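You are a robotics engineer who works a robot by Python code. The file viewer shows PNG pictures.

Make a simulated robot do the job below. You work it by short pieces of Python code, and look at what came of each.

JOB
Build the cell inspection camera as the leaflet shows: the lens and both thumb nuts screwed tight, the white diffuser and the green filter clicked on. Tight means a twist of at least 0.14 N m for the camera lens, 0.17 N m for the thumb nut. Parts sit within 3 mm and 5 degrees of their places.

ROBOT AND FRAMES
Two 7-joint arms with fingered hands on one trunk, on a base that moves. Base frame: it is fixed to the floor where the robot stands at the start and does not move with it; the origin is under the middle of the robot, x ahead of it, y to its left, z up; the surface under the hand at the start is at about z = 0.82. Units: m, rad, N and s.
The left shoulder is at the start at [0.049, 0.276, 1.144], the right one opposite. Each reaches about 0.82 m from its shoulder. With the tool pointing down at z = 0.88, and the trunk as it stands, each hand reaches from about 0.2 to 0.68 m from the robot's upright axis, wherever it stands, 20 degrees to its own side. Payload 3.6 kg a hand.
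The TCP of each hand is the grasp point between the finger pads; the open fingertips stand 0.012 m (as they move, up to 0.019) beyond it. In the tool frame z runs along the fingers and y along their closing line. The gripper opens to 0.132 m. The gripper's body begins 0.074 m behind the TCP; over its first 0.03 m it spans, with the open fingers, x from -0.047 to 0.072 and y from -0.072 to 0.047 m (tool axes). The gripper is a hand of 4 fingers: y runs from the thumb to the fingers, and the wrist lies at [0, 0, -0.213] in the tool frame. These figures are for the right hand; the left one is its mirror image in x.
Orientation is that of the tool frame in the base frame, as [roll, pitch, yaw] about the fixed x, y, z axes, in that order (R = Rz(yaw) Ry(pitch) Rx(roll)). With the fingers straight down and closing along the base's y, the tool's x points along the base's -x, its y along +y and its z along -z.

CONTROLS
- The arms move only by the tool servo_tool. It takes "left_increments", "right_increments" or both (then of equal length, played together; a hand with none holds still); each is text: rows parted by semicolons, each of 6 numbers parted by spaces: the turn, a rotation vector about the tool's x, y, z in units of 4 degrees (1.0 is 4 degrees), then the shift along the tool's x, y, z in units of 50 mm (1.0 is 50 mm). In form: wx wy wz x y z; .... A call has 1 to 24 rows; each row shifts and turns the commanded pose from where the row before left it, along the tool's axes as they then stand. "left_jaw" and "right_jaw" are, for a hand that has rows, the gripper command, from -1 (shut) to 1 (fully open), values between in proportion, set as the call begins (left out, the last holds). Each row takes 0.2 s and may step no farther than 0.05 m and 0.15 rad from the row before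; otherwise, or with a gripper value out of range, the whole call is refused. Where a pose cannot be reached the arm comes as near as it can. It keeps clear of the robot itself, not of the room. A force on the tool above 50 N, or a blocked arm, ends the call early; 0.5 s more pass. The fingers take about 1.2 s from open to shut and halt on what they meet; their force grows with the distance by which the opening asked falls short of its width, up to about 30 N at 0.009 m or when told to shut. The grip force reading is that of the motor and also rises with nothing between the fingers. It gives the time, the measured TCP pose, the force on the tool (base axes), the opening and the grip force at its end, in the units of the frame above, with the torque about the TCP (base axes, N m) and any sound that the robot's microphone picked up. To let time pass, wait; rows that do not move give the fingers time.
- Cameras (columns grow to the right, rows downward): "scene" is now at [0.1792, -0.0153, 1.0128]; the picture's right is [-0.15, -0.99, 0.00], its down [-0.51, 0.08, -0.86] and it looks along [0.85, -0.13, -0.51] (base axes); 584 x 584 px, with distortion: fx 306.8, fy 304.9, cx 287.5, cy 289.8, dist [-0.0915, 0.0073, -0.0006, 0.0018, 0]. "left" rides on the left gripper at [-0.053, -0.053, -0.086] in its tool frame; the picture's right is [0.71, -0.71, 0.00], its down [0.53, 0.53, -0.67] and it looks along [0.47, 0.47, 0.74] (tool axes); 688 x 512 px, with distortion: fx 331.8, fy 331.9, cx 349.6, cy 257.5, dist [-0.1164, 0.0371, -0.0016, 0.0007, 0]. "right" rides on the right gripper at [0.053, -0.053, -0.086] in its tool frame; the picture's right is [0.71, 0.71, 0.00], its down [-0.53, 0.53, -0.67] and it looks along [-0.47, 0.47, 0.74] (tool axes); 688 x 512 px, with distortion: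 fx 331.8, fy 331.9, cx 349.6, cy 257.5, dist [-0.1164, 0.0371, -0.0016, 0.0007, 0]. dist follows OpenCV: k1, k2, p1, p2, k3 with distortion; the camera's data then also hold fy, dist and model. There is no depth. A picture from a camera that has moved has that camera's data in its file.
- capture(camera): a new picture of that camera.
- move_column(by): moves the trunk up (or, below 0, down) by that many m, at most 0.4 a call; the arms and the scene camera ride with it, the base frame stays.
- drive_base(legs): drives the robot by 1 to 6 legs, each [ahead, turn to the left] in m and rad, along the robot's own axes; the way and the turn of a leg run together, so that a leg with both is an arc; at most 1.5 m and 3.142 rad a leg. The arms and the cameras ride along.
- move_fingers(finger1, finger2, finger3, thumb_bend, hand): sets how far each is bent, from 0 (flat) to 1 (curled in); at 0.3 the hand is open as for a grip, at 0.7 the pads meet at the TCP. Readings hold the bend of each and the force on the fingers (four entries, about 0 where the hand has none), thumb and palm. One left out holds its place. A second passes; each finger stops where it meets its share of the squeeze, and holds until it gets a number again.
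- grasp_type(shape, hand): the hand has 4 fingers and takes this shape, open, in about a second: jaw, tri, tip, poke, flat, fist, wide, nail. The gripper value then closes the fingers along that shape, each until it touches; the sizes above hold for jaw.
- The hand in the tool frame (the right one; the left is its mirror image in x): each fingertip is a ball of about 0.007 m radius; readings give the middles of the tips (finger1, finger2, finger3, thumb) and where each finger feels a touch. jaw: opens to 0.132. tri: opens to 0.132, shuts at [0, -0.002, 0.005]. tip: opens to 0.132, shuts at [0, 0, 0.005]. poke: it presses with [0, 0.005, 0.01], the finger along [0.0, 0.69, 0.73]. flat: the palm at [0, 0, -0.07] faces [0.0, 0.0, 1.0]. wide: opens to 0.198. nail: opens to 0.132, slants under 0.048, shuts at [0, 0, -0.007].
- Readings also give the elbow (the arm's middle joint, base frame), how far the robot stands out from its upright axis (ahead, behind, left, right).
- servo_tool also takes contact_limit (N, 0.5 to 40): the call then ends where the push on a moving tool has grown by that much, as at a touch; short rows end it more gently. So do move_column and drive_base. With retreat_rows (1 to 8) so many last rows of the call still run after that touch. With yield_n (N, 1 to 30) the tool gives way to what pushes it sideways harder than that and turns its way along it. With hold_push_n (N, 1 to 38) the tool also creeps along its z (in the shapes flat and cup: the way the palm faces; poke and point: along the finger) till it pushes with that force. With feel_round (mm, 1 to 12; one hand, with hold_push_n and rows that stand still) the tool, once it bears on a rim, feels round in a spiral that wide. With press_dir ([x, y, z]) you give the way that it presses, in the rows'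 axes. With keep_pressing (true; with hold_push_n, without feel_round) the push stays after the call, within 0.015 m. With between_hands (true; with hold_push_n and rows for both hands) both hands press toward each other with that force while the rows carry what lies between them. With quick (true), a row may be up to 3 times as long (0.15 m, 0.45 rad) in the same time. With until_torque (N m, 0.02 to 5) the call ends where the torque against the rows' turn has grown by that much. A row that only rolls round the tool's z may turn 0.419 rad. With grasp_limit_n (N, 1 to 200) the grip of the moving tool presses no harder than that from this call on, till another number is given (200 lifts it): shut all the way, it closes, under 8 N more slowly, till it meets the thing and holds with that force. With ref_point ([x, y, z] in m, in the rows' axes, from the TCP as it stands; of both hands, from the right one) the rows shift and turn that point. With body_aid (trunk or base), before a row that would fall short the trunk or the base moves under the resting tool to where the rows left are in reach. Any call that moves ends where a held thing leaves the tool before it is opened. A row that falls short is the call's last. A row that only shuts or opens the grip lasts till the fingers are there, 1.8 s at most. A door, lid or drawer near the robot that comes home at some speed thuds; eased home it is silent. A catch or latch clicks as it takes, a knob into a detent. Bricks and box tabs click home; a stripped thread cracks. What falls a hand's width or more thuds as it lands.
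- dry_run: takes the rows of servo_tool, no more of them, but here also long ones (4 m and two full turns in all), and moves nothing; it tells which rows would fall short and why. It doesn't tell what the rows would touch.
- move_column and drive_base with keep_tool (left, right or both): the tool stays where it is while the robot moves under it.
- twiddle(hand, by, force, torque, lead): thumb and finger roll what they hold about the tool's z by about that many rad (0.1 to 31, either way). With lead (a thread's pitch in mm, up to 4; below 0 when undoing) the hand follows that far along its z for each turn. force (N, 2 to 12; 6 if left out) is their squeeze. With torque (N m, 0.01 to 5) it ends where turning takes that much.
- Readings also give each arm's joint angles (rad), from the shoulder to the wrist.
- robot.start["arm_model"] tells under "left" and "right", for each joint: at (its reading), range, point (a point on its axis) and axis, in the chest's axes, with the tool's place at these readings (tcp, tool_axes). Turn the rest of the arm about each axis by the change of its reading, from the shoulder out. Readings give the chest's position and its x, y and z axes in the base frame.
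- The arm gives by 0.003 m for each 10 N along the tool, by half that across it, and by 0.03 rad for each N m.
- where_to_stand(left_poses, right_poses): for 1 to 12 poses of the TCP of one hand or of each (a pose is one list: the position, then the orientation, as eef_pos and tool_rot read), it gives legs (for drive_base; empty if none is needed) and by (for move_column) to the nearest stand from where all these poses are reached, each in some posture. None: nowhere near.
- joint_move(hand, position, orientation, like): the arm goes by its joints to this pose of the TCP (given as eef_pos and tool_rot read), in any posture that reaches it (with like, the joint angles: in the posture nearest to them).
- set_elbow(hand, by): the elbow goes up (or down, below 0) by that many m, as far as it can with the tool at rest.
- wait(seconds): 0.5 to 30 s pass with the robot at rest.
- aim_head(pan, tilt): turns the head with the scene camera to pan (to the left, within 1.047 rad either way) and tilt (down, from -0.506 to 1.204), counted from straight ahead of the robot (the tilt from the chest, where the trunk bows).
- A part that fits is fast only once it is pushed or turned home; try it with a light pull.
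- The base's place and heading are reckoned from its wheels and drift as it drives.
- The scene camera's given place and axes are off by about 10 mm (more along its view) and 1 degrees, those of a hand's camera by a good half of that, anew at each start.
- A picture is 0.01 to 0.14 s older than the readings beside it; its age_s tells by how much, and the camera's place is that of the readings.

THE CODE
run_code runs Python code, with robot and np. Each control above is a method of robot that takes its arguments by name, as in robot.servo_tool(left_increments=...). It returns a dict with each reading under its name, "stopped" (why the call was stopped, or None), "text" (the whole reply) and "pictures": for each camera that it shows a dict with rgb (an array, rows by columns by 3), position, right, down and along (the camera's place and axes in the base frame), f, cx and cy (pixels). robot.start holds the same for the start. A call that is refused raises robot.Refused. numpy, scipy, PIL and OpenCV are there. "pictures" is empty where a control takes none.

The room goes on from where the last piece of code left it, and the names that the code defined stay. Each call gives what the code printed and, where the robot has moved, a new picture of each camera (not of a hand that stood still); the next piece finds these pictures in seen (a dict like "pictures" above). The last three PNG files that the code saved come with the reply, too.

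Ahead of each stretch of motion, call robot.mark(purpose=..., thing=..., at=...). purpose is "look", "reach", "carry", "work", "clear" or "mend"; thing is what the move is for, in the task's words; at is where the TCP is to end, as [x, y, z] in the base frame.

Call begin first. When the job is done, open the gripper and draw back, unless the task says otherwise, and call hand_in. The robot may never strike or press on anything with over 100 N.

Request:
begin()

```text
The code runs in /workdir/runs/start0.
t: 0.0
left_eef_pos: [0.4398, 0.3369, 1.1629]
left_tool_rot: [3.142, -0.001, -3.14]
left_force: [-0.8, 1.4, 0.0]
left_ft_torque: [-0.01, 0.02, 0.04]
left_opening: 0.132
left_grip_force: 0.0
left_shape: jaw
left_bend: [0.3, 0.3, 0.3, 0.3]
left_finger forces: [0.1, 0.0, 0.0, 0.1, 0.0, 0.1]
left_fingertips: [[-0.0727, -0.0002, 0.0049], [-0.0007, 0.0728, 0.0049], [0.0729, 0.0008, 0.0055], [0.0, -0.0733, 0.0054]]
left_joint angles: [1.684, 1.29, -0.991, 1.606, -1.232, 2.011, -0.77]
left_elbow: [0.2399, 0.5019, 1.245]
right_eef_pos: [0.4146, -0.0617, 1.1855]
right_tool_rot: [-3.141, -0.001, -3.142]
right_force: [-0.5, 0.5, -0.6]
right_ft_torque: [-0.03, -0.02, -0.01]
right_opening: 0.1319
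right_grip_force: 0.0
right_shape: jaw
right_bend: [0.3, 0.3, 0.3, 0.3]
right_finger forces: [0.0, 0.0, 0.0, 0.1, 0.1, 0.0]
right_fingertips: [[0.072, 0.0002, 0.0047], [0.0007, 0.0725, 0.0043], [-0.072, -0.0003, 0.005], [0.0003, -0.0733, 0.0047]]
right_joint angles: [1.902, 0.602, -0.937, 1.426, 1.899, -2.011, -0.201]
right_elbow: [0.336, -0.3071, 1.2673]
trunk travel left (down, up): [-0.4, 0.276]
robot x, y, heading: [-0.0007, -0.0034, 0.001]
stands out: [0.521, 0.259, 0.569, 0.378]
chest position: [0.0087, 0.0001, 1.1226]
chest axes: [[0.9992, 0.0, -0.039], [0.0, 1.0, 0.0], [0.039, 0.0, 0.9992]]
head pan, tilt: [-0.15, 0.536]
at 0 s; pictures: scene, right, left
```

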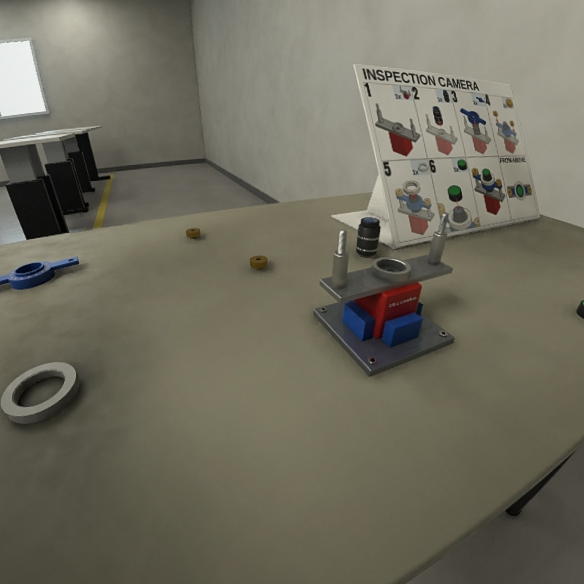

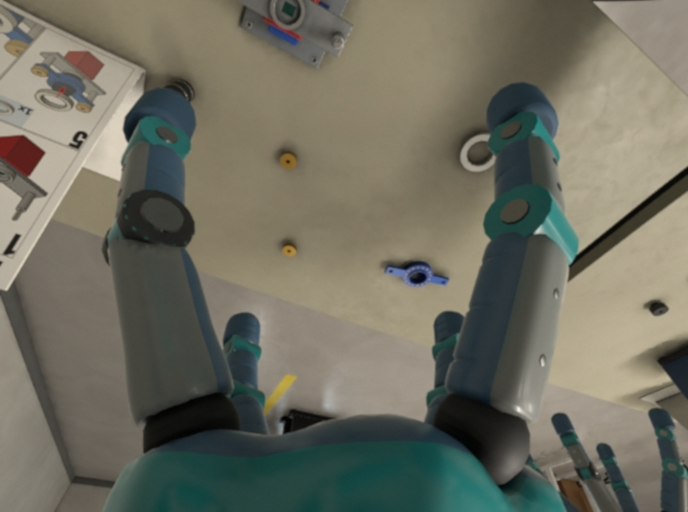

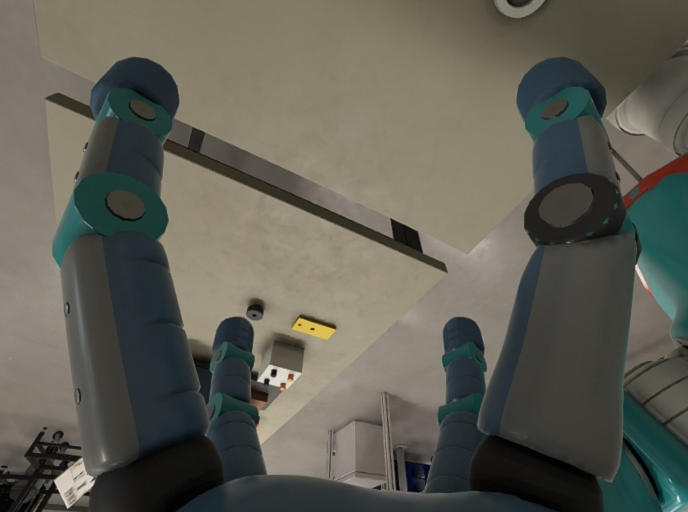

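```python
from PIL import Image
import cv2, json, os
print(os.getcwd())
S=robot.start
print(S.keys())
for k,v in S['pictures'].items():
    print(k,{a:b for a,b in v.items() if a!='rgb'})
print(S['arm_model'])
im=S['pictures']['scene']['rgb']
def crop(im,box,s,name):
    x0,y0,x1,y1=box
    Image.fromarray(im).crop(box).resize((int((x1-x0)*s),int((y1-y0)*s)),Image.LANCZOS).save(name)
crop(im,(345,55,555,260),5,'a.png')
crop(im,(300,205,470,385),5,'b.png')
```

```text
/workdir/runs/start0
dict_keys(['stopped', 'text', 't', 'left_eef_pos', 'left_tool_rot', 'left_force', 'left_ft_torque', 'left_opening', 'left_grip_force', 'left_shape', 'left_bend', 'left_finger forces', 'left_fingertips', 'left_joint angles', 'left_elbow', 'right_eef_pos', 'right_tool_rot', 'right_force', 'right_ft_torque', 'right_opening', 'right_grip_force', 'right_shape', 'right_bend', 'right_finger forces', 'right_fingertips', 'right_joint angles', 'right_elbow', 'trunk travel left (down, up)', 'robot x, y, heading', 'stands out', 'chest position', 'chest axes', 'head pan, tilt', 'pictures', 'arm_model'])
scene {'position': array([ 0.1792, -0.0153,  1.0128]), 'right': array([-1.489e-01, -9.889e-01,  2.000e-04]), 'down': array([-0.5053,  0.0759, -0.8596]), 'along': array([ 0.85  , -0.1281, -0.511 ]), 'f': 306.8, 'cx': 287.5, 'cy': 289.8, 'fy': 304.9, 'dist': array([-0.0915,  0.0073, -0.0006,  0.0018,  0.    ]), 'model': 'radial', 'age_s': 0.034}
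right {'position': array([ 0.3603, -0.1143,  1.2707]), 'right': array([-7.070e-01,  7.073e-01,  6.000e-04]), 'down': array([0.5266, 0.5259, 0.6679]), 'along': array([ 0.4721,  0.4725, -0.7442]), 'f': 331.8, 'cx': 349.6, 'cy': 257.5, 'fy': 331.9, 'dist': array([-0.1164,  0.0371, -0.0016,  0.0007,  0.    ]), 'model': 'radial', 'age_s': 0.051}
left {'position': array([0.4951, 0.284 , 1.2489]), 'right': array([-0.7066, -0.7076,  0.0013]), 'down': array([-0.526 ,  0.5266,  0.6678]), 'along': array([-0.4732,  0.4712, -0.7443]), 'f': 331.8, 'cx': 349.6, 'cy': 257.5, 'fy': 331.9, 'dist': array([-0.1164,  0.0371, -0.0016,  0.0007,  0.    ]), 'model': 'radial', 'age_s': 0.025}
{'left': {'at': [1.68512, 1.2891, -0.99065, 1.605, -1.23203, 2.01097, -0.76934], 'range': [[-1.15192, 2.96706], [-0.40143, 2.56563], [-2.56563, 2.56563], [0.03491, 2.51327], [-2.86234, 2.86234], [-2.00713, 2.00713], [-3.00197, 3.00197]], 'point': [[0.0189, 0.2145, 0.0015], [0.0388, 0.2759, 0.0229], [0.0899, 0.3489, 0.0517], [0.2274, 0.501, 0.1322], [0.3004, 0.4633, 0.1832], [0.4203, 0.336, 0.2713], [0.4225, 0.336, 0.2164]], 'axis': [[0.0003, -0.9553, -0.2956], [-0.1149, -0.2936, 0.949], [-0.5455, -0.7797, -0.3073], [0.5512, -0.0575, -0.8324], [-0.6123, 0.6498, -0.4503], [0.7178, 0.6957, 0.0279], [-0.0389, 0.0, 0.9992]], 'slides': [False, False, False, False, False, False, False], 'tcp': [0.4286, 0.336, 0.0586], 'tool_axes': [[-0.9992, -0.0001, -0.0389], [-0.0001, 1.0, 0.0], [0.0389, 0.0, -0.9992]]}, 'right': {'at': [1.90276, 0.60127, -0.93811, 1.42628, 1.89944, -2.01079, -0.20001], 'range': [[-1.15192, 2.96706], [-0.40143, 2.56563], [-2.56563, 2.56563], [0.03491, 2.51327], [-2.86234, 2.86234], [-2.00713, 2.00713], [-3.00197, 3.00197]], 'point': [[0.0189, -0.2146, 0.0015], [0.0379, -0.2748, 0.0269], [0.1223,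 -0.2927, 0.0631], [0.3204, -0.3076, 0.1585], [0.3613, -0.2353, 0.2079], [0.3932, -0.0616, 0.2926], [0.3953, -0.0616, 0.2376]], 'axis': [[-0.0003, -0.9554, 0.2955], [0.3268, -0.2793, -0.9029], [0.9025, -0.1915, 0.3859], [-0.4295, -0.3311, 0.8402], [0.1628, 0.8867, 0.4327], [0.9794, -0.1985, 0.0382], [0.039, 0.0001, -0.9992]], 'slides': [False, False, False, False, False, False, False], 'tcp': [0.4015, -0.0616, 0.0799], 'tool_axes': [[-0.9992, -0.0002, -0.039], [-0.0003, 1.0, 0.0001], [0.039, 0.0001, -0.9992]]}}
at 0 s; pictures: a.png, b.png
```

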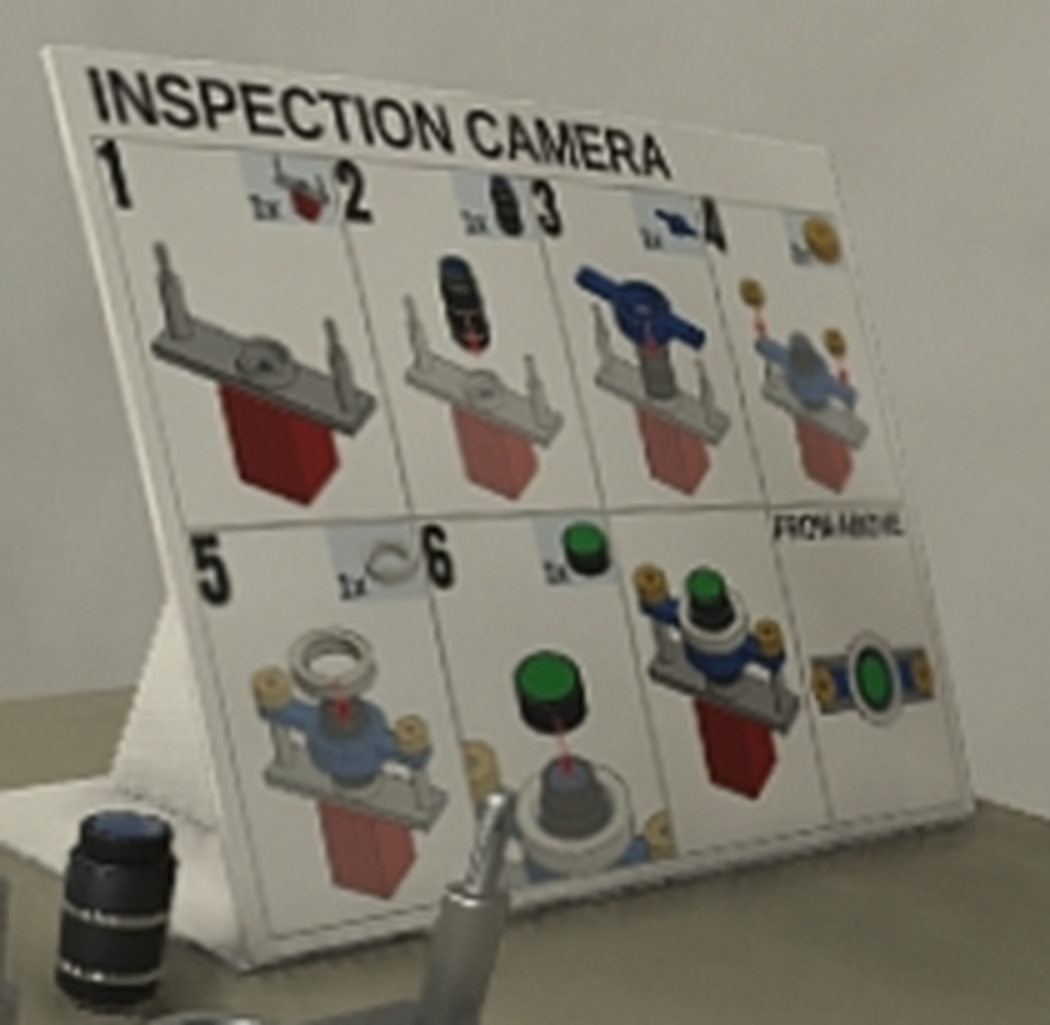

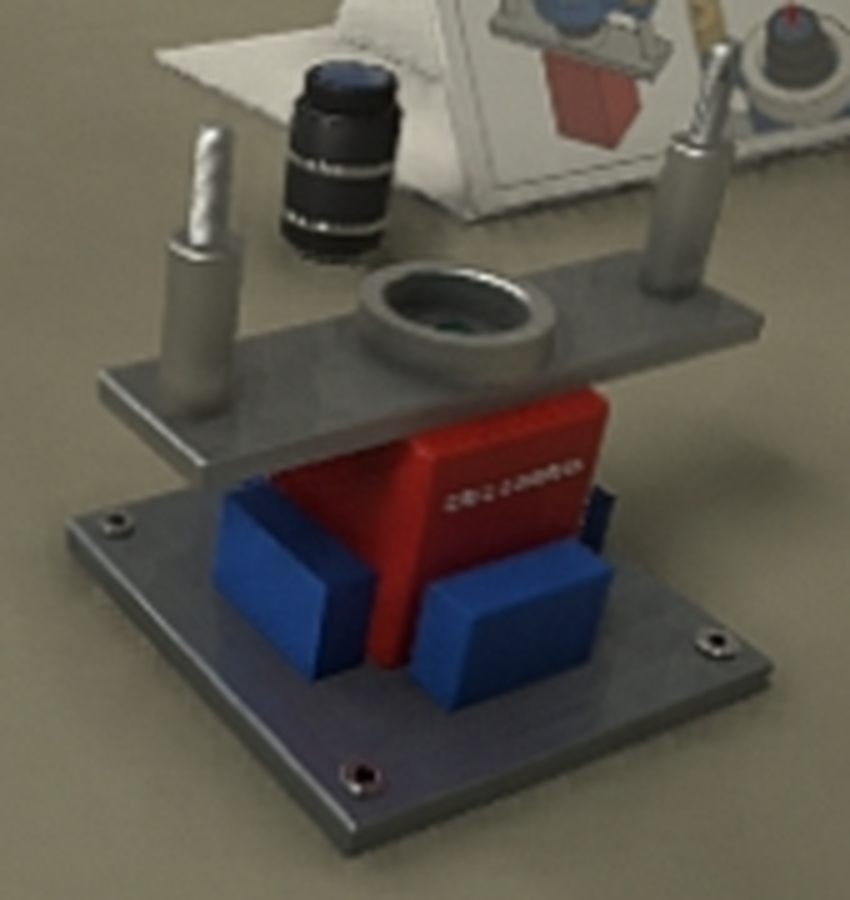

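```python
from scipy.spatial.transform import Rotation as Rot
from scipy.optimize import least_squares
import pickle
np.set_printoptions(precision=4,suppress=True,linewidth=160)
def K(p): return np.array([[p['f'],0,p['cx']],[0,p.get('fy',p['f']),p['cy']],[0,0,1.]])
def Rc(p):
    R=np.array([p['right'],p['down'],p['along']],float).T
    U,_,V=np.linalg.svd(R); return U@V
def ray(p,uv):
    n=cv2.undistortPointsIter(np.array([[uv]],float),K(p),np.array(p['dist'],float),None,None,(3,100,1e-10))[0,0]
    d=Rc(p)@np.array([n[0],n[1],1.]); return np.array(p['position'],float),d/np.linalg.norm(d)
def onz(p,uv,z):
    o,d=ray(p,uv); return o+d*(z-o[2])/d[2]
def proj(p,X):
    X=np.atleast_2d(np.array(X,float)); Xc=(X-p['position'])@Rc(p)
    uv,_=cv2.projectPoints(Xc,np.zeros(3),np.zeros(3),K(p),np.array(p['dist'],float)); return uv[:,0,:]
def tri(obs):
    A=np.zeros((3,3));b=np.zeros(3);rs=[]
    for p,uv in obs:
        o,d=ray(p,uv);M=np.eye(3)-np.outer(d,d);A+=M;b+=M@o;rs.append((o,M))
    X=np.linalg.solve(A,b); return X,[np.linalg.norm(M@(X-o)) for o,M in rs]
def crop(im,box,s,name,grid=10):
    from PIL import ImageDraw
    if isinstance(im,dict): im=im['rgb']
    x0,y0,x1,y1=box
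    I=Image.fromarray(im).crop(box).resize((int((x1-x0)*s),int((y1-y0)*s)),Image.BICUBIC)
    if grid:
        D=ImageDraw.Draw(I)
        for x in range((x0//grid+1)*grid,x1,grid):
            X=(x-x0+.5)*s; D.line([X,0,X,8],fill=(255,255,0)); D.text((X+2,8),str(x),fill=(255,255,0))
        for y in range((y0//grid+1)*grid,y1,grid):
            Y=(y-y0+.5)*s; D.line([0,Y,8,Y],fill=(255,255,0)); D.text((10,Y-4),str(y),fill=(255,255,0))
    if name: I.save(name)
    return I
P0=S['pictures']
sc,rh,lh=P0['scene'],P0['right'],P0['left']
for n,a,b in [('nutA',(259,261),(288,160)),('nutB',(193,232),(289,250)),('bridge',(32,270),(417,274)),('mount',(391,265),(288,9)),('postL',(343,232),(339,42))]:
    print(n,tri([(sc,a),(rh,b)]))
print('diff',onz(sc,(41,388),0.83),onz(rh,(481,152),0.83),onz(lh,(519,-3),0.83))
robot.mark(purpose='look',thing='green filter and leaflet',at=list(S['right_eef_pos']))
r=robot.aim_head(pan=-0.55,tilt=0.5)
print(r['text'])
P1=r['pictures']
```

```text
nutA (array([ 0.5692, -0.0313,  0.8299]), [np.float64(0.002557126297476565), np.float64(0.0025571262974765697)])
nutB (array([0.7001, 0.0741, 0.8323]), [np.float64(0.0024138586216653677), np.float64(0.0024138586216653508)])
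bridge (array([0.5766, 0.2792, 0.8366]), [np.float64(0.0004738288470363902), np.float64(0.0004738288470362631)])
mount (array([ 0.4161, -0.1433,  0.8899]), [np.float64(0.00408124915173233), np.float64(0.004081249151732454)])
postL (array([ 0.399 , -0.0901,  0.9303]), [np.float64(0.002120866942464406), np.float64(0.0021208669424643833)])
diff [0.36   0.1564 0.83  ] [0.366  0.1554 0.83  ] [0.3617 0.1669 0.83  ]
t: 1.3
left_eef_pos: [0.44, 0.337, 1.1625]
left_tool_rot: [3.142, -0.001, -3.14]
left_force: [-1.1, 0.4, -0.1]
left_ft_torque: [-0.02, -0.02, 0.01]
left_opening: 0.132
left_grip_force: 0.1
left_shape: jaw
left_bend: [0.3, 0.3, 0.3, 0.3]
left_finger forces: [0.0, 0.1, 0.0, 0.0, 0.0, 0.0]
left_fingertips: [[-0.0727, -0.0002, 0.0049], [-0.0007, 0.0728, 0.0049], [0.0729, 0.0008, 0.0055], [0.0, -0.0733, 0.0054]]
left_joint angles: [1.684, 1.288, -0.991, 1.604, -1.232, 2.011, -0.77]
left_elbow: [0.2421, 0.4999, 1.2465]
right_eef_pos: [0.4146, -0.0615, 1.1851]
right_tool_rot: [-3.141, -0.001, -3.142]
right_force: [0.4, 0.9, 0.8]
right_ft_torque: [0.01, 0.02, -0.03]
right_opening: 0.1319
right_grip_force: 0.0
right_shape: jaw
right_bend: [0.3, 0.3, 0.3, 0.3]
right_finger forces: [0.0, 0.0, 0.0, 0.1, 0.0, 0.0]
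right_fingertips: [[0.072, 0.0002, 0.0047], [0.0007, 0.0725, 0.0043], [-0.072, -0.0003, 0.005], [0.0003, -0.0733, 0.0047]]
right_joint angles: [1.902, 0.6, -0.939, 1.426, 1.899, -2.011, -0.201]
right_elbow: [0.3353, -0.3066, 1.2654]
trunk travel left (down, up): [-0.4, 0.276]
robot x, y, heading: [-0.0007, -0.0034, 0.001]
stands out: [0.522, 0.259, 0.569, 0.378]
chest position: [0.0087, 0.0001, 1.1226]
chest axes: [[0.9992, 0.0, -0.039], [0.0, 1.0, 0.0], [0.039, 0.0, 0.9992]]
head pan, tilt: [-0.55, 0.499]
at 1 s; pictures: scene
```

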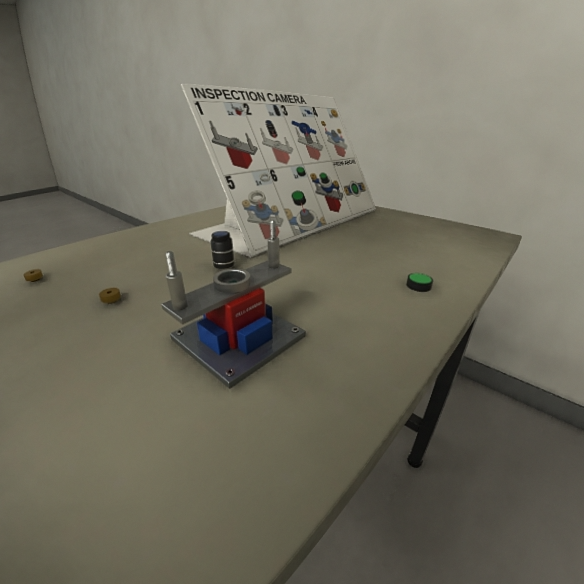

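```python
sc1=P1['scene']
print({a:b for a,b in sc1.items() if a!='rgb'})
def avg(cam,n=6):
    ps=[robot.capture(camera=cam)['pictures'][cam] for i in range(n)]
    p=dict(ps[-1]); p['rgb']=np.mean([q['rgb'].astype(float) for q in ps],0).round().astype(np.uint8); return p
sc1=avg('scene',6); rh0=avg('right',6)
crop(sc1,(175,75,385,260),5.5,'a.png',0)
crop(sc1,(155,210,315,390),6,'b.png')
crop(rh0,(130,0,520,300),3,'c.png',20)
```

```text
Traceback (most recent call last):
  File "code3", line 2, in <module>
    sc1=P1['scene']
        ~~^^^^^^^^^
KeyError: 'scene'
at 1 s; pictures: none, as the robot has not moved
```

```python
def avg(cam,n=6):
    ps=[robot.capture(camera=cam)['pictures'][cam] for i in range(n)]
    p=dict(ps[-1]); p['rgb']=np.mean([q['rgb'].astype(float) for q in ps],0).round().astype(np.uint8); return p
sc1=avg('scene',6); rh0=avg('right',6)
print({a:b for a,b in sc1.items() if a!='rgb'})
crop(sc1,(175,75,385,260),5.5,'a.png',0)
crop(sc1,(155,210,315,390),6,'b.png')
crop(rh0,(130,0,520,300),3,'c.png',20)
```

```text
{'position': array([ 0.1661, -0.0544,  1.0166]), 'right': array([-0.5223, -0.8528,  0.0005]), 'down': array([-0.4089,  0.2499, -0.8777]), 'along': array([ 0.7484, -0.4586, -0.4792]), 'f': 306.8, 'cx': 287.5, 'cy': 289.8, 'fy': 304.9, 'dist': array([-0.0915,  0.0073, -0.0006,  0.0018,  0.    ]), 'model': 'radial', 'age_s': 0.037}
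at 1 s; pictures: a.png, b.png, c.png
```

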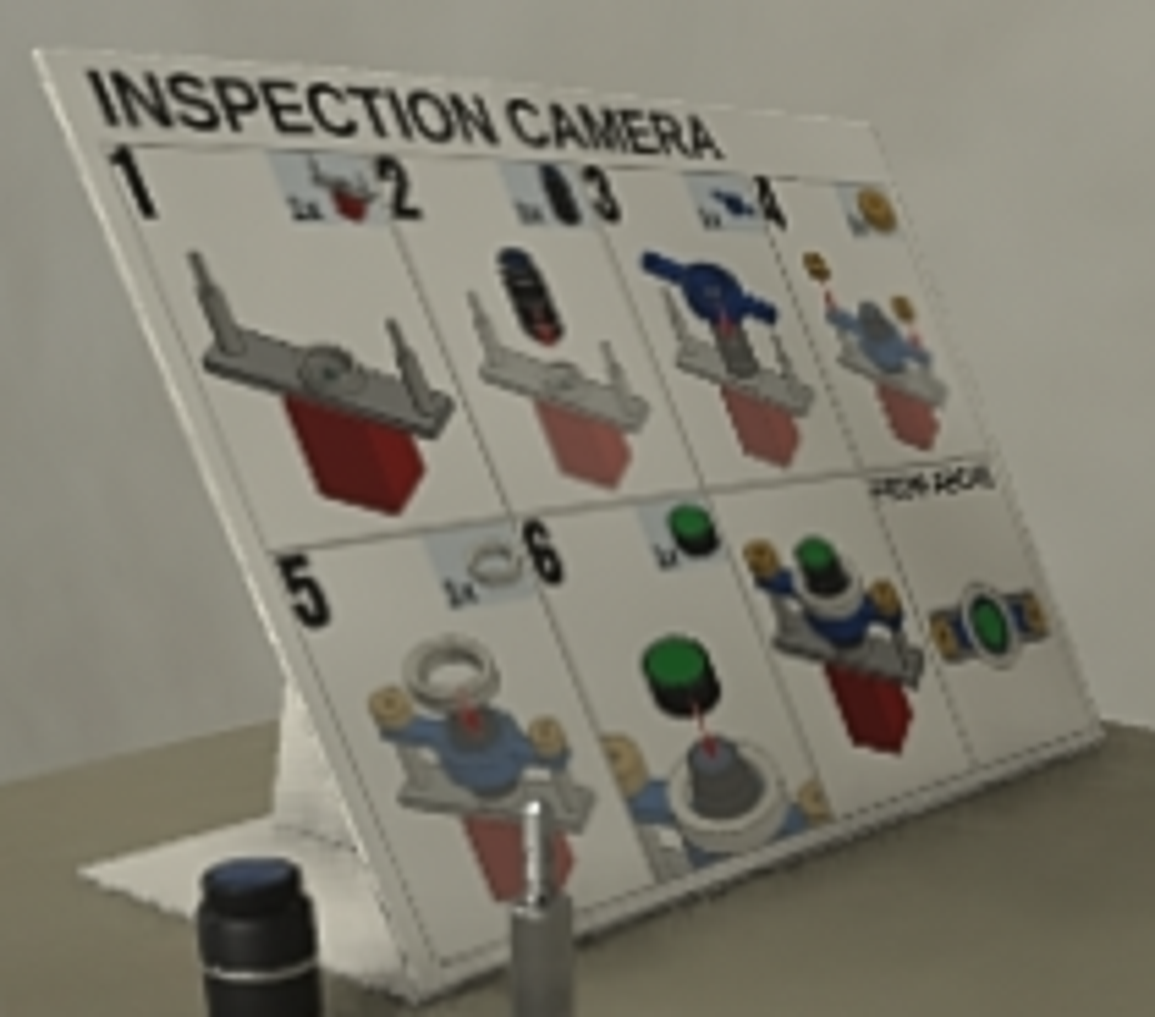

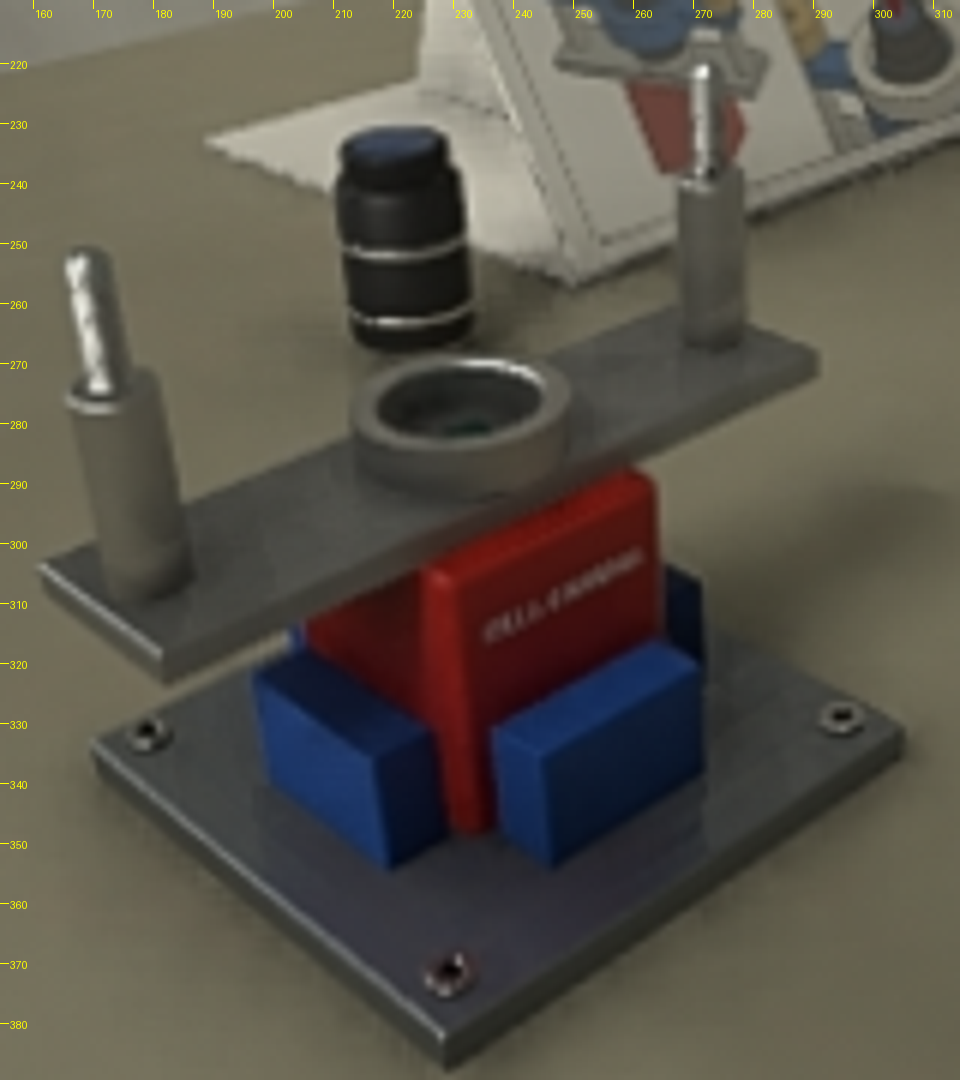

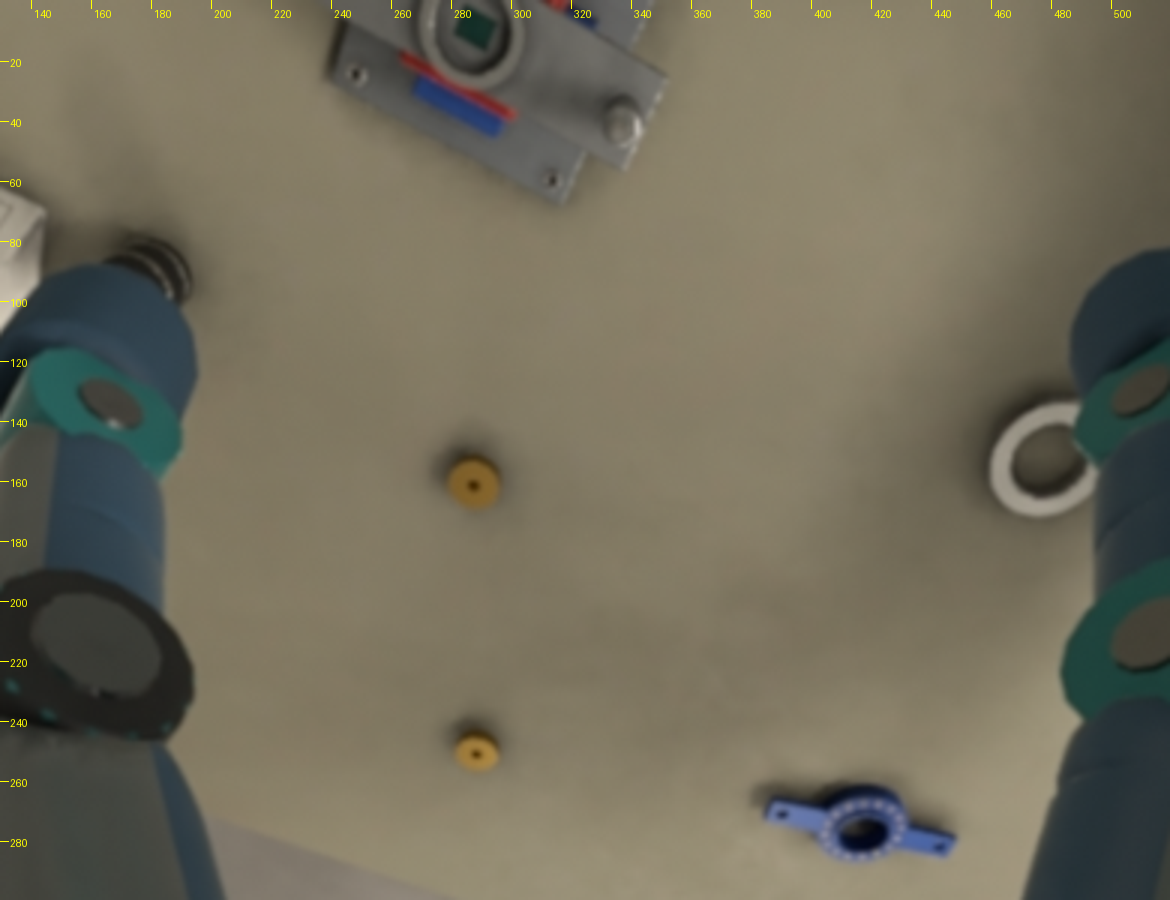

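```python
def montage(ims,name,cols=2):
    w=max(i.width for i in ims);h=max(i.height for i in ims)
    rows=(len(ims)+cols-1)//cols
    M=Image.new('RGB',(w*cols,h*rows))
    for k,i in enumerate(ims): M.paste(i,((k%cols)*w,(k//cols)*h))
    M.save(name)
montage([crop(sc,(0,240,90,300),7,None),crop(sc,(0,355,90,430),7,None),crop(sc,(180,215,280,280),6.3,None),crop(sc1,(390,255,450,305),10,None)],'a.png')
montage([crop(sc,(345,205,395,265),10,None),crop(sc1,(200,220,250,280),10,None),crop(sc1,(15,255,135,315),5,None),crop(rh0,(375,245,460,300),7,None)],'b.png')
# rectified leaflet
src=np.float32([[181,83],[334,97.5],[376,209],[250.5,257]])
def undist_pts(p,pts): return cv2.undistortPointsIter(np.array([pts],float),K(p),np.array(p['dist'],float),None,K(p),(3,100,1e-10))[0]
u=cv2.undistort(sc1['rgb'],K(sc1),np.array(sc1['dist'],float))
H=cv2.getPerspectiveTransform(np.float32(undist_pts(sc1,src)),np.float32([[0,0],[1400,0],[1400,990],[0,990]]))
Image.fromarray(cv2.warpPerspective(u,H,(1400,990),flags=cv2.INTER_CUBIC)).save('c.png')
```

```text
Traceback (most recent call last):
  File "code5", line 14, in <module>
    H=cv2.getPerspectiveTransform(np.float32(undist_pts(sc1,src)),np.float32([[0,0],[1400,0],[1400,990],[0,990]]))
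cv2.error: OpenCV(4.12.0) /io/opencv/modules/imgproc/src/imgwarp.cpp:3565: error: (-215:Assertion failed) src.checkVector(2, CV_32F) == 4 && dst.checkVector(2, CV_32F) == 4 in function 'getPerspectiveTransform'
at 1 s; pictures: a.png, b.png
```

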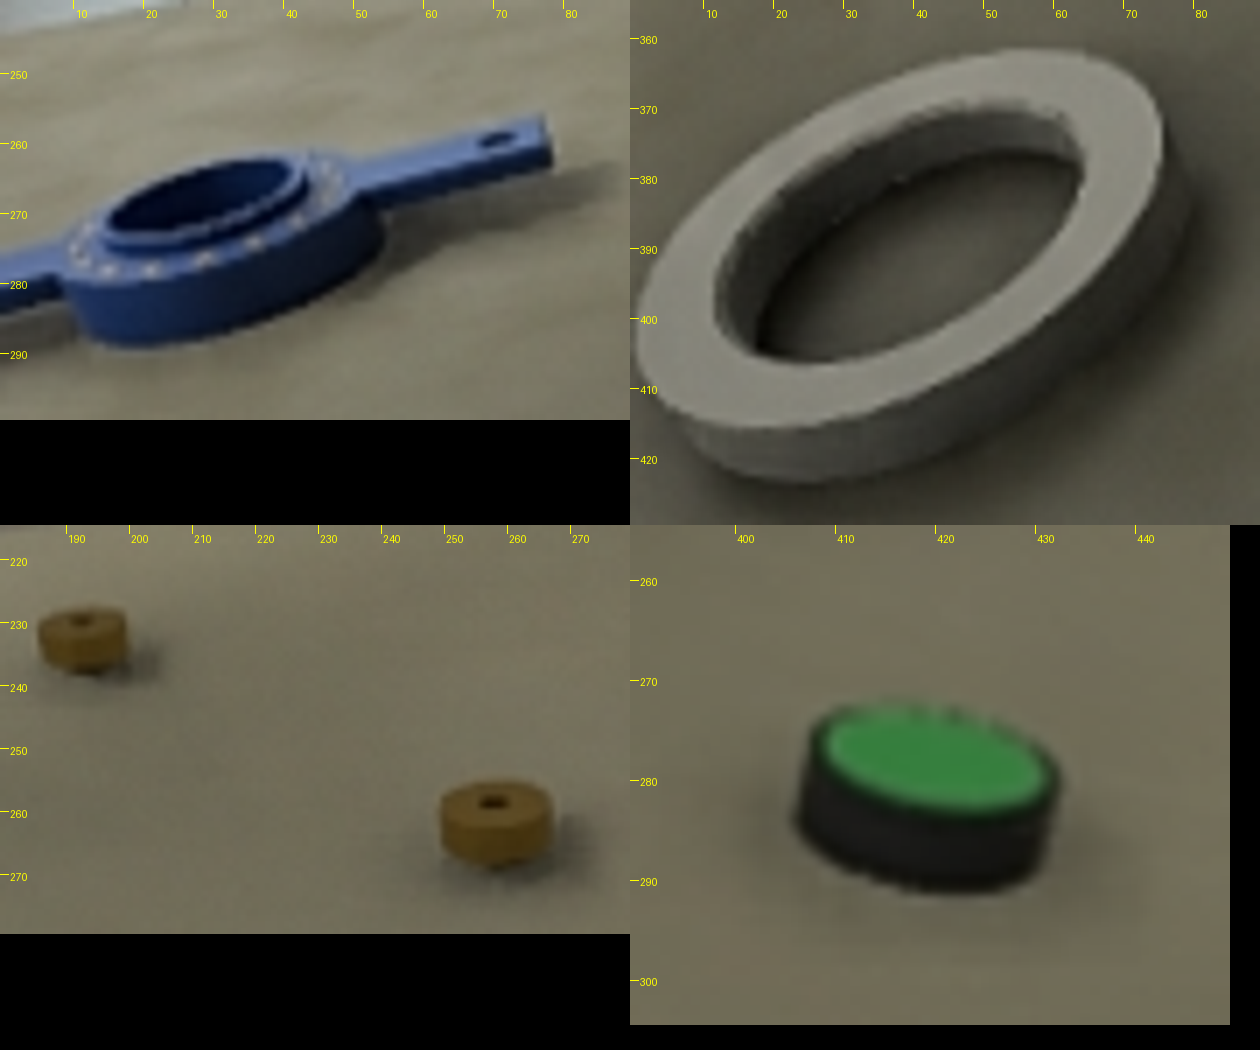

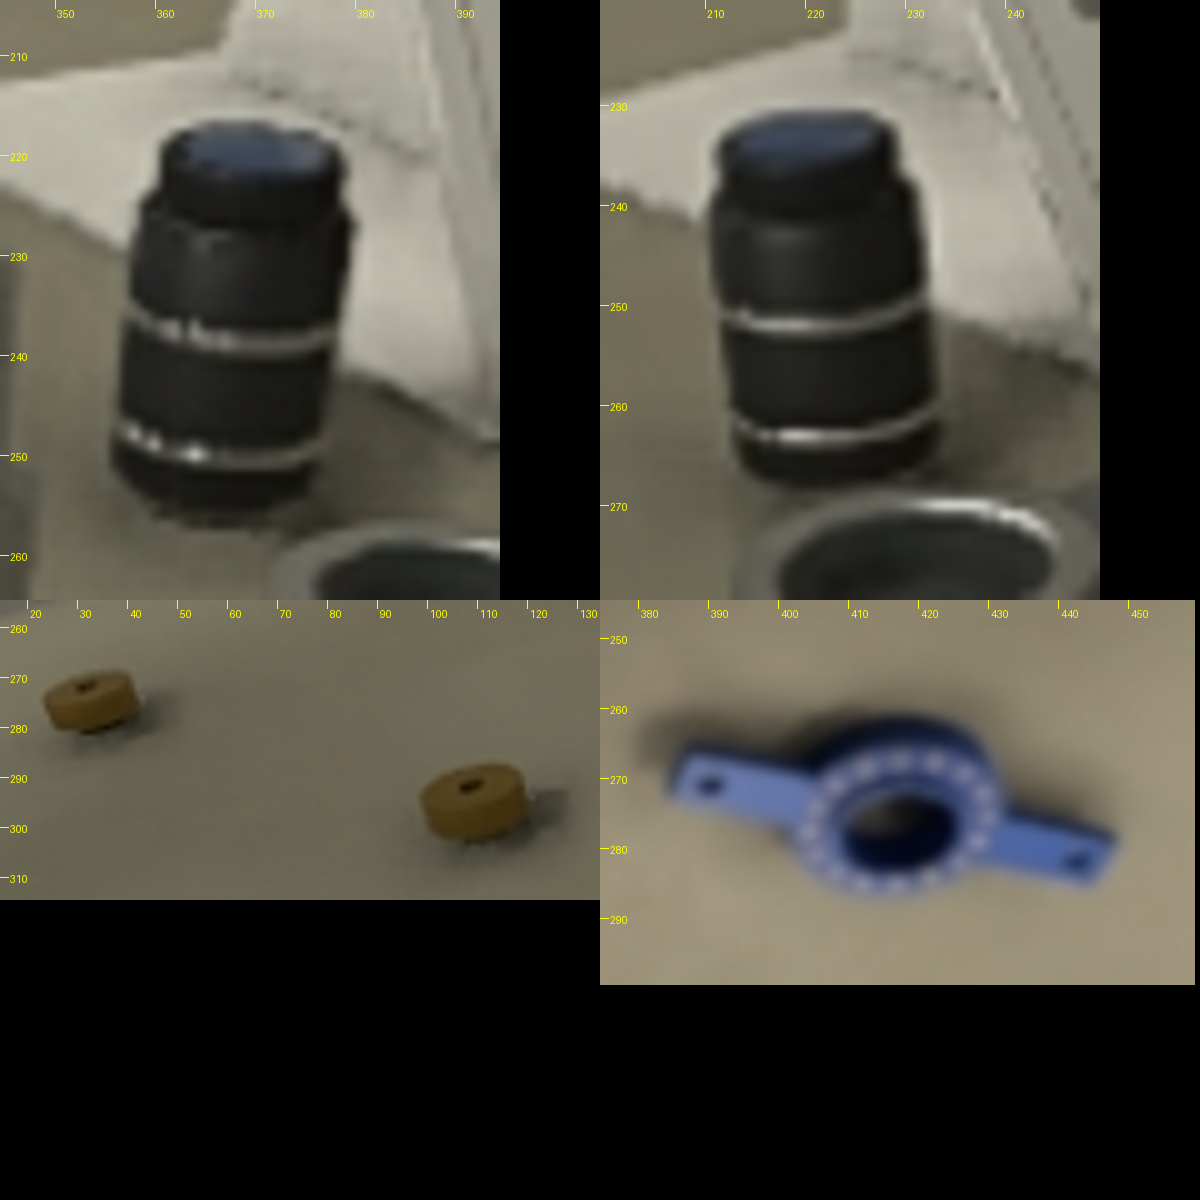

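```python
def undist_pts(p,pts): return cv2.undistortPointsIter(np.array(pts,float).reshape(-1,1,2),K(p),np.array(p['dist'],float),None,K(p),(3,100,1e-10)).reshape(-1,2)
u=cv2.undistort(sc1['rgb'],K(sc1),np.array(sc1['dist'],float))
H=cv2.getPerspectiveTransform(np.float32(undist_pts(sc1,src)),np.float32([[0,0],[1400,0],[1400,990],[0,990]]))
Image.fromarray(cv2.warpPerspective(u,H,(1400,990),flags=cv2.INTER_CUBIC)).save('c.png')
crop(sc,(305,215,465,385),6.5,'a.png')
crop(rh0,(225,0,365,80),8,'b.png')
print('lens top',onz(sc,(369.5,219.3),0.87),onz(sc1,(219.8,233.3),0.87),tri([(sc,(369.5,219.3)),(sc1,(219.8,233.3))]))
print('lens bottom',onz(sc,(365.5,252.5),0.82),onz(rh0,(180,92),0.825))
print('filter',onz(sc1,(419.8,278),0.832))
```

```text
lens top [ 0.6064 -0.2053  0.87  ] [ 0.6036 -0.201   0.87  ] (array([ 0.5751, -0.1914,  0.88  ]), [np.float64(0.0004354650338504303), np.float64(0.00043546503385054813)])
lens bottom [ 0.5952 -0.201   0.82  ] [ 0.5945 -0.1897  0.825 ]
filter [ 0.3886 -0.4039  0.832 ]
at 1 s; pictures: c.png, a.png, b.png
```

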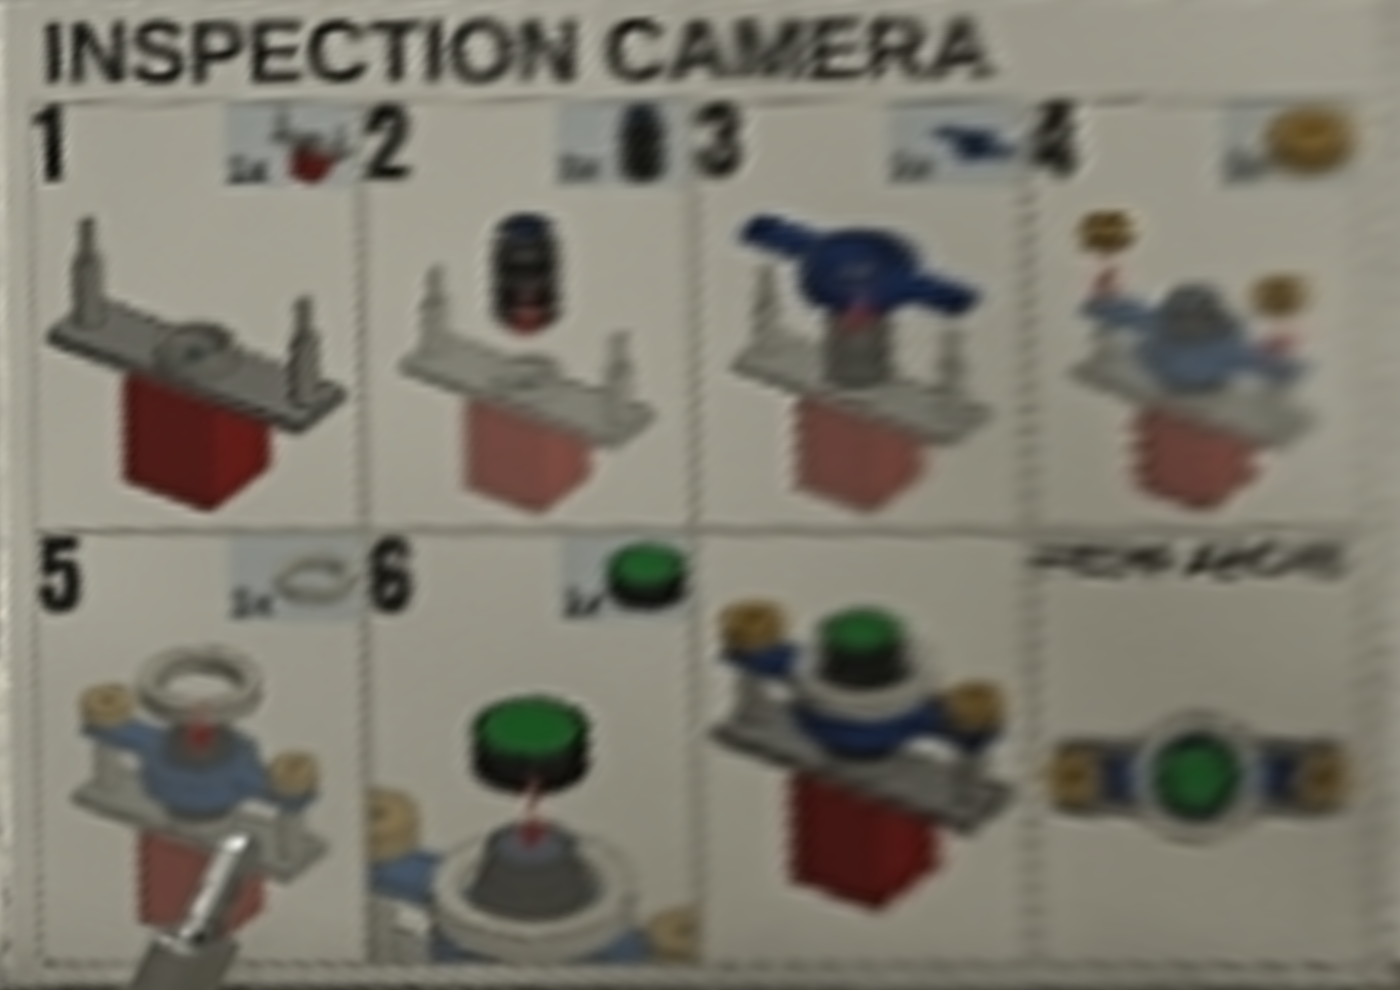

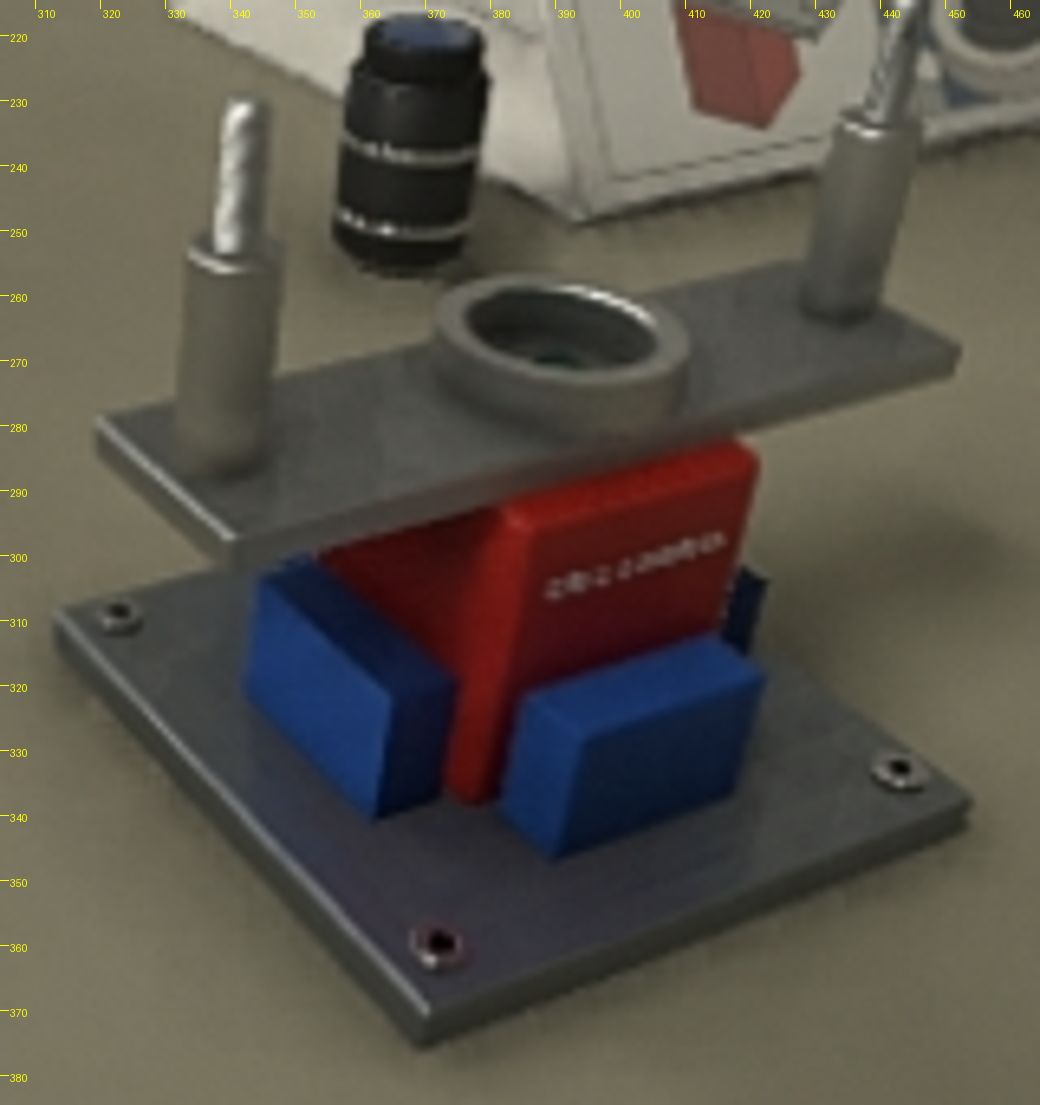

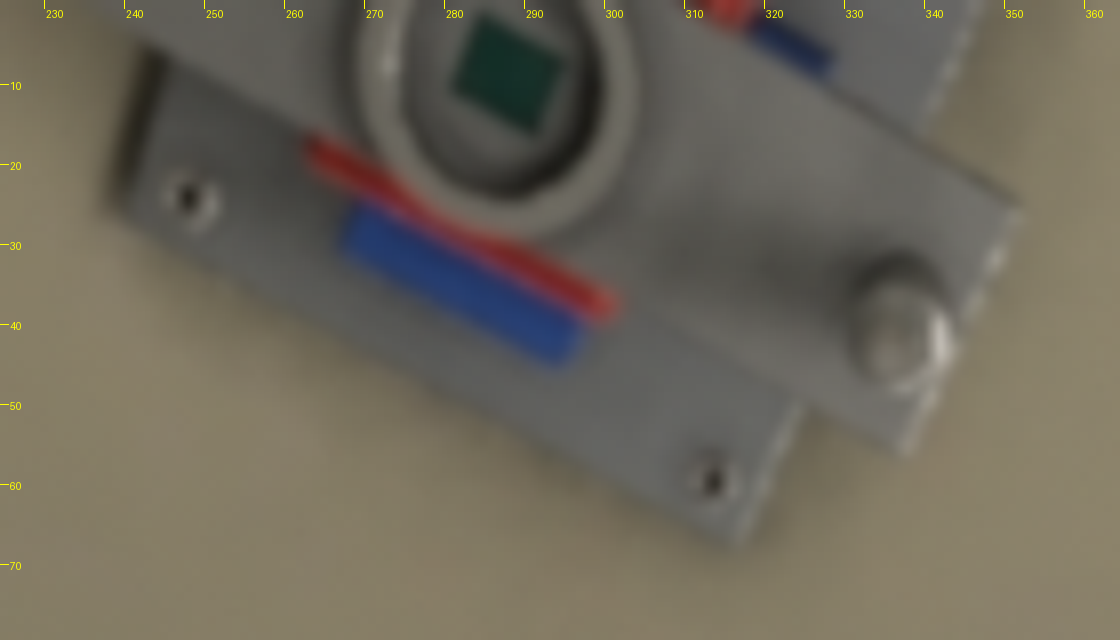

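```python
def pose(r,h): return np.array(r[h+'_eef_pos'],float),Rot.from_euler('xyz',r[h+'_tool_rot']).as_matrix()
p,R=pose(S,'right')
tips=np.array(S['right_fingertips'])
print(proj(rh,p+tips@R.T))
crop(rh0,(0,0,688,512),2,'a.png',50)
# table edges
for uv in [(290,578),(400,425),(470,322),(519,238),(380,207),(0,262)]: print('edge',uv,onz(sc1,uv,0.82))
for uv in [(38,60),(466,252),(528,205),(50,95),(446,268)]: print('edgeL',uv,onz(lh,uv,0.82))
for n,uv in [('BL',(250.5,257)),('BR',(376,209)),('foot',(189,233))]: print(n,onz(sc1,uv,0.82))
print('TL',tri([(sc1,(181,83)),(rh0,(8,290))]))
down=[np.pi,0,np.pi]
for h,pts in [('right',[[0.595,-0.195,0.86],[0.416,-0.143,0.92],[0.57,-0.03,0.83],[0.389,-0.404,0.83]]),('right',[[0.70,0.074,0.83],[0.416,-0.143,0.92]]),('left',[[0.70,0.074,0.83],[0.416,-0.143,0.92]]),('left',[[0.577,0.279,0.83],[0.416,-0.143,0.92],[0.363,0.157,0.83]]),('right',[[0.577,0.279,0.83],[0.70,0.074,0.83],[0.416,-0.143,0.92],[0.363,0.157,0.83],[0.389,-0.404,0.83]])]:
    r=robot.where_to_stand(**{h+'_poses':[q+down for q in pts]}); print(h,r['text'])
```

```text
[[537.0719 100.9478]
 [458.5583 331.2208]
 [237.2126 329.7774]
 [150.3255  96.7595]]
edge (290, 578) [ 0.2111 -0.0832  0.82  ]
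edge (400, 425) [ 0.2474 -0.2031  0.82  ]
edge (470, 322) [ 0.2971 -0.381   0.82  ]
edge (519, 238) [ 0.4141 -0.778   0.82  ]
edge (380, 207) [ 0.7469 -0.7067  0.82  ]
edge (0, 262) [0.8335 0.1465 0.82  ]
edgeL (38, 60) [0.713  0.5962 0.82  ]
edgeL (466, 252) [0.0885 0.4038 0.82  ]
edgeL (528, 205) [0.1025 0.2799 0.82  ]
edgeL (50, 95) [0.6927 0.6305 0.82  ]
edgeL (446, 268) [0.0811 0.4506 0.82  ]
BL [ 0.6035 -0.2499  0.82  ]
BR [ 0.7358 -0.6798  0.82  ]
foot [ 0.7902 -0.1973  0.82  ]
TL (array([ 0.7237, -0.1941,  1.0854]), [np.float64(0.005992617689664729), np.float64(0.005992617689664714)])
right legs: [[0.0, 0.785], [0.1061, 0.0], [0.0, -0.785]]
by: 0.0
right legs: [[0.0, 1.571]]
by: -0.1
left legs: [[0.075, 0.0], [0.0, -0.524]]
by: 0.0
left legs: [[0.0, -0.785], [0.1061, 0.0], [0.0, 0.785]]
by: 0.0
right legs: [[0.0, -0.785], [-0.1061, 0.0], [0.0, 1.833]]
by: -0.1
at 1 s; pictures: scene, a.png
```

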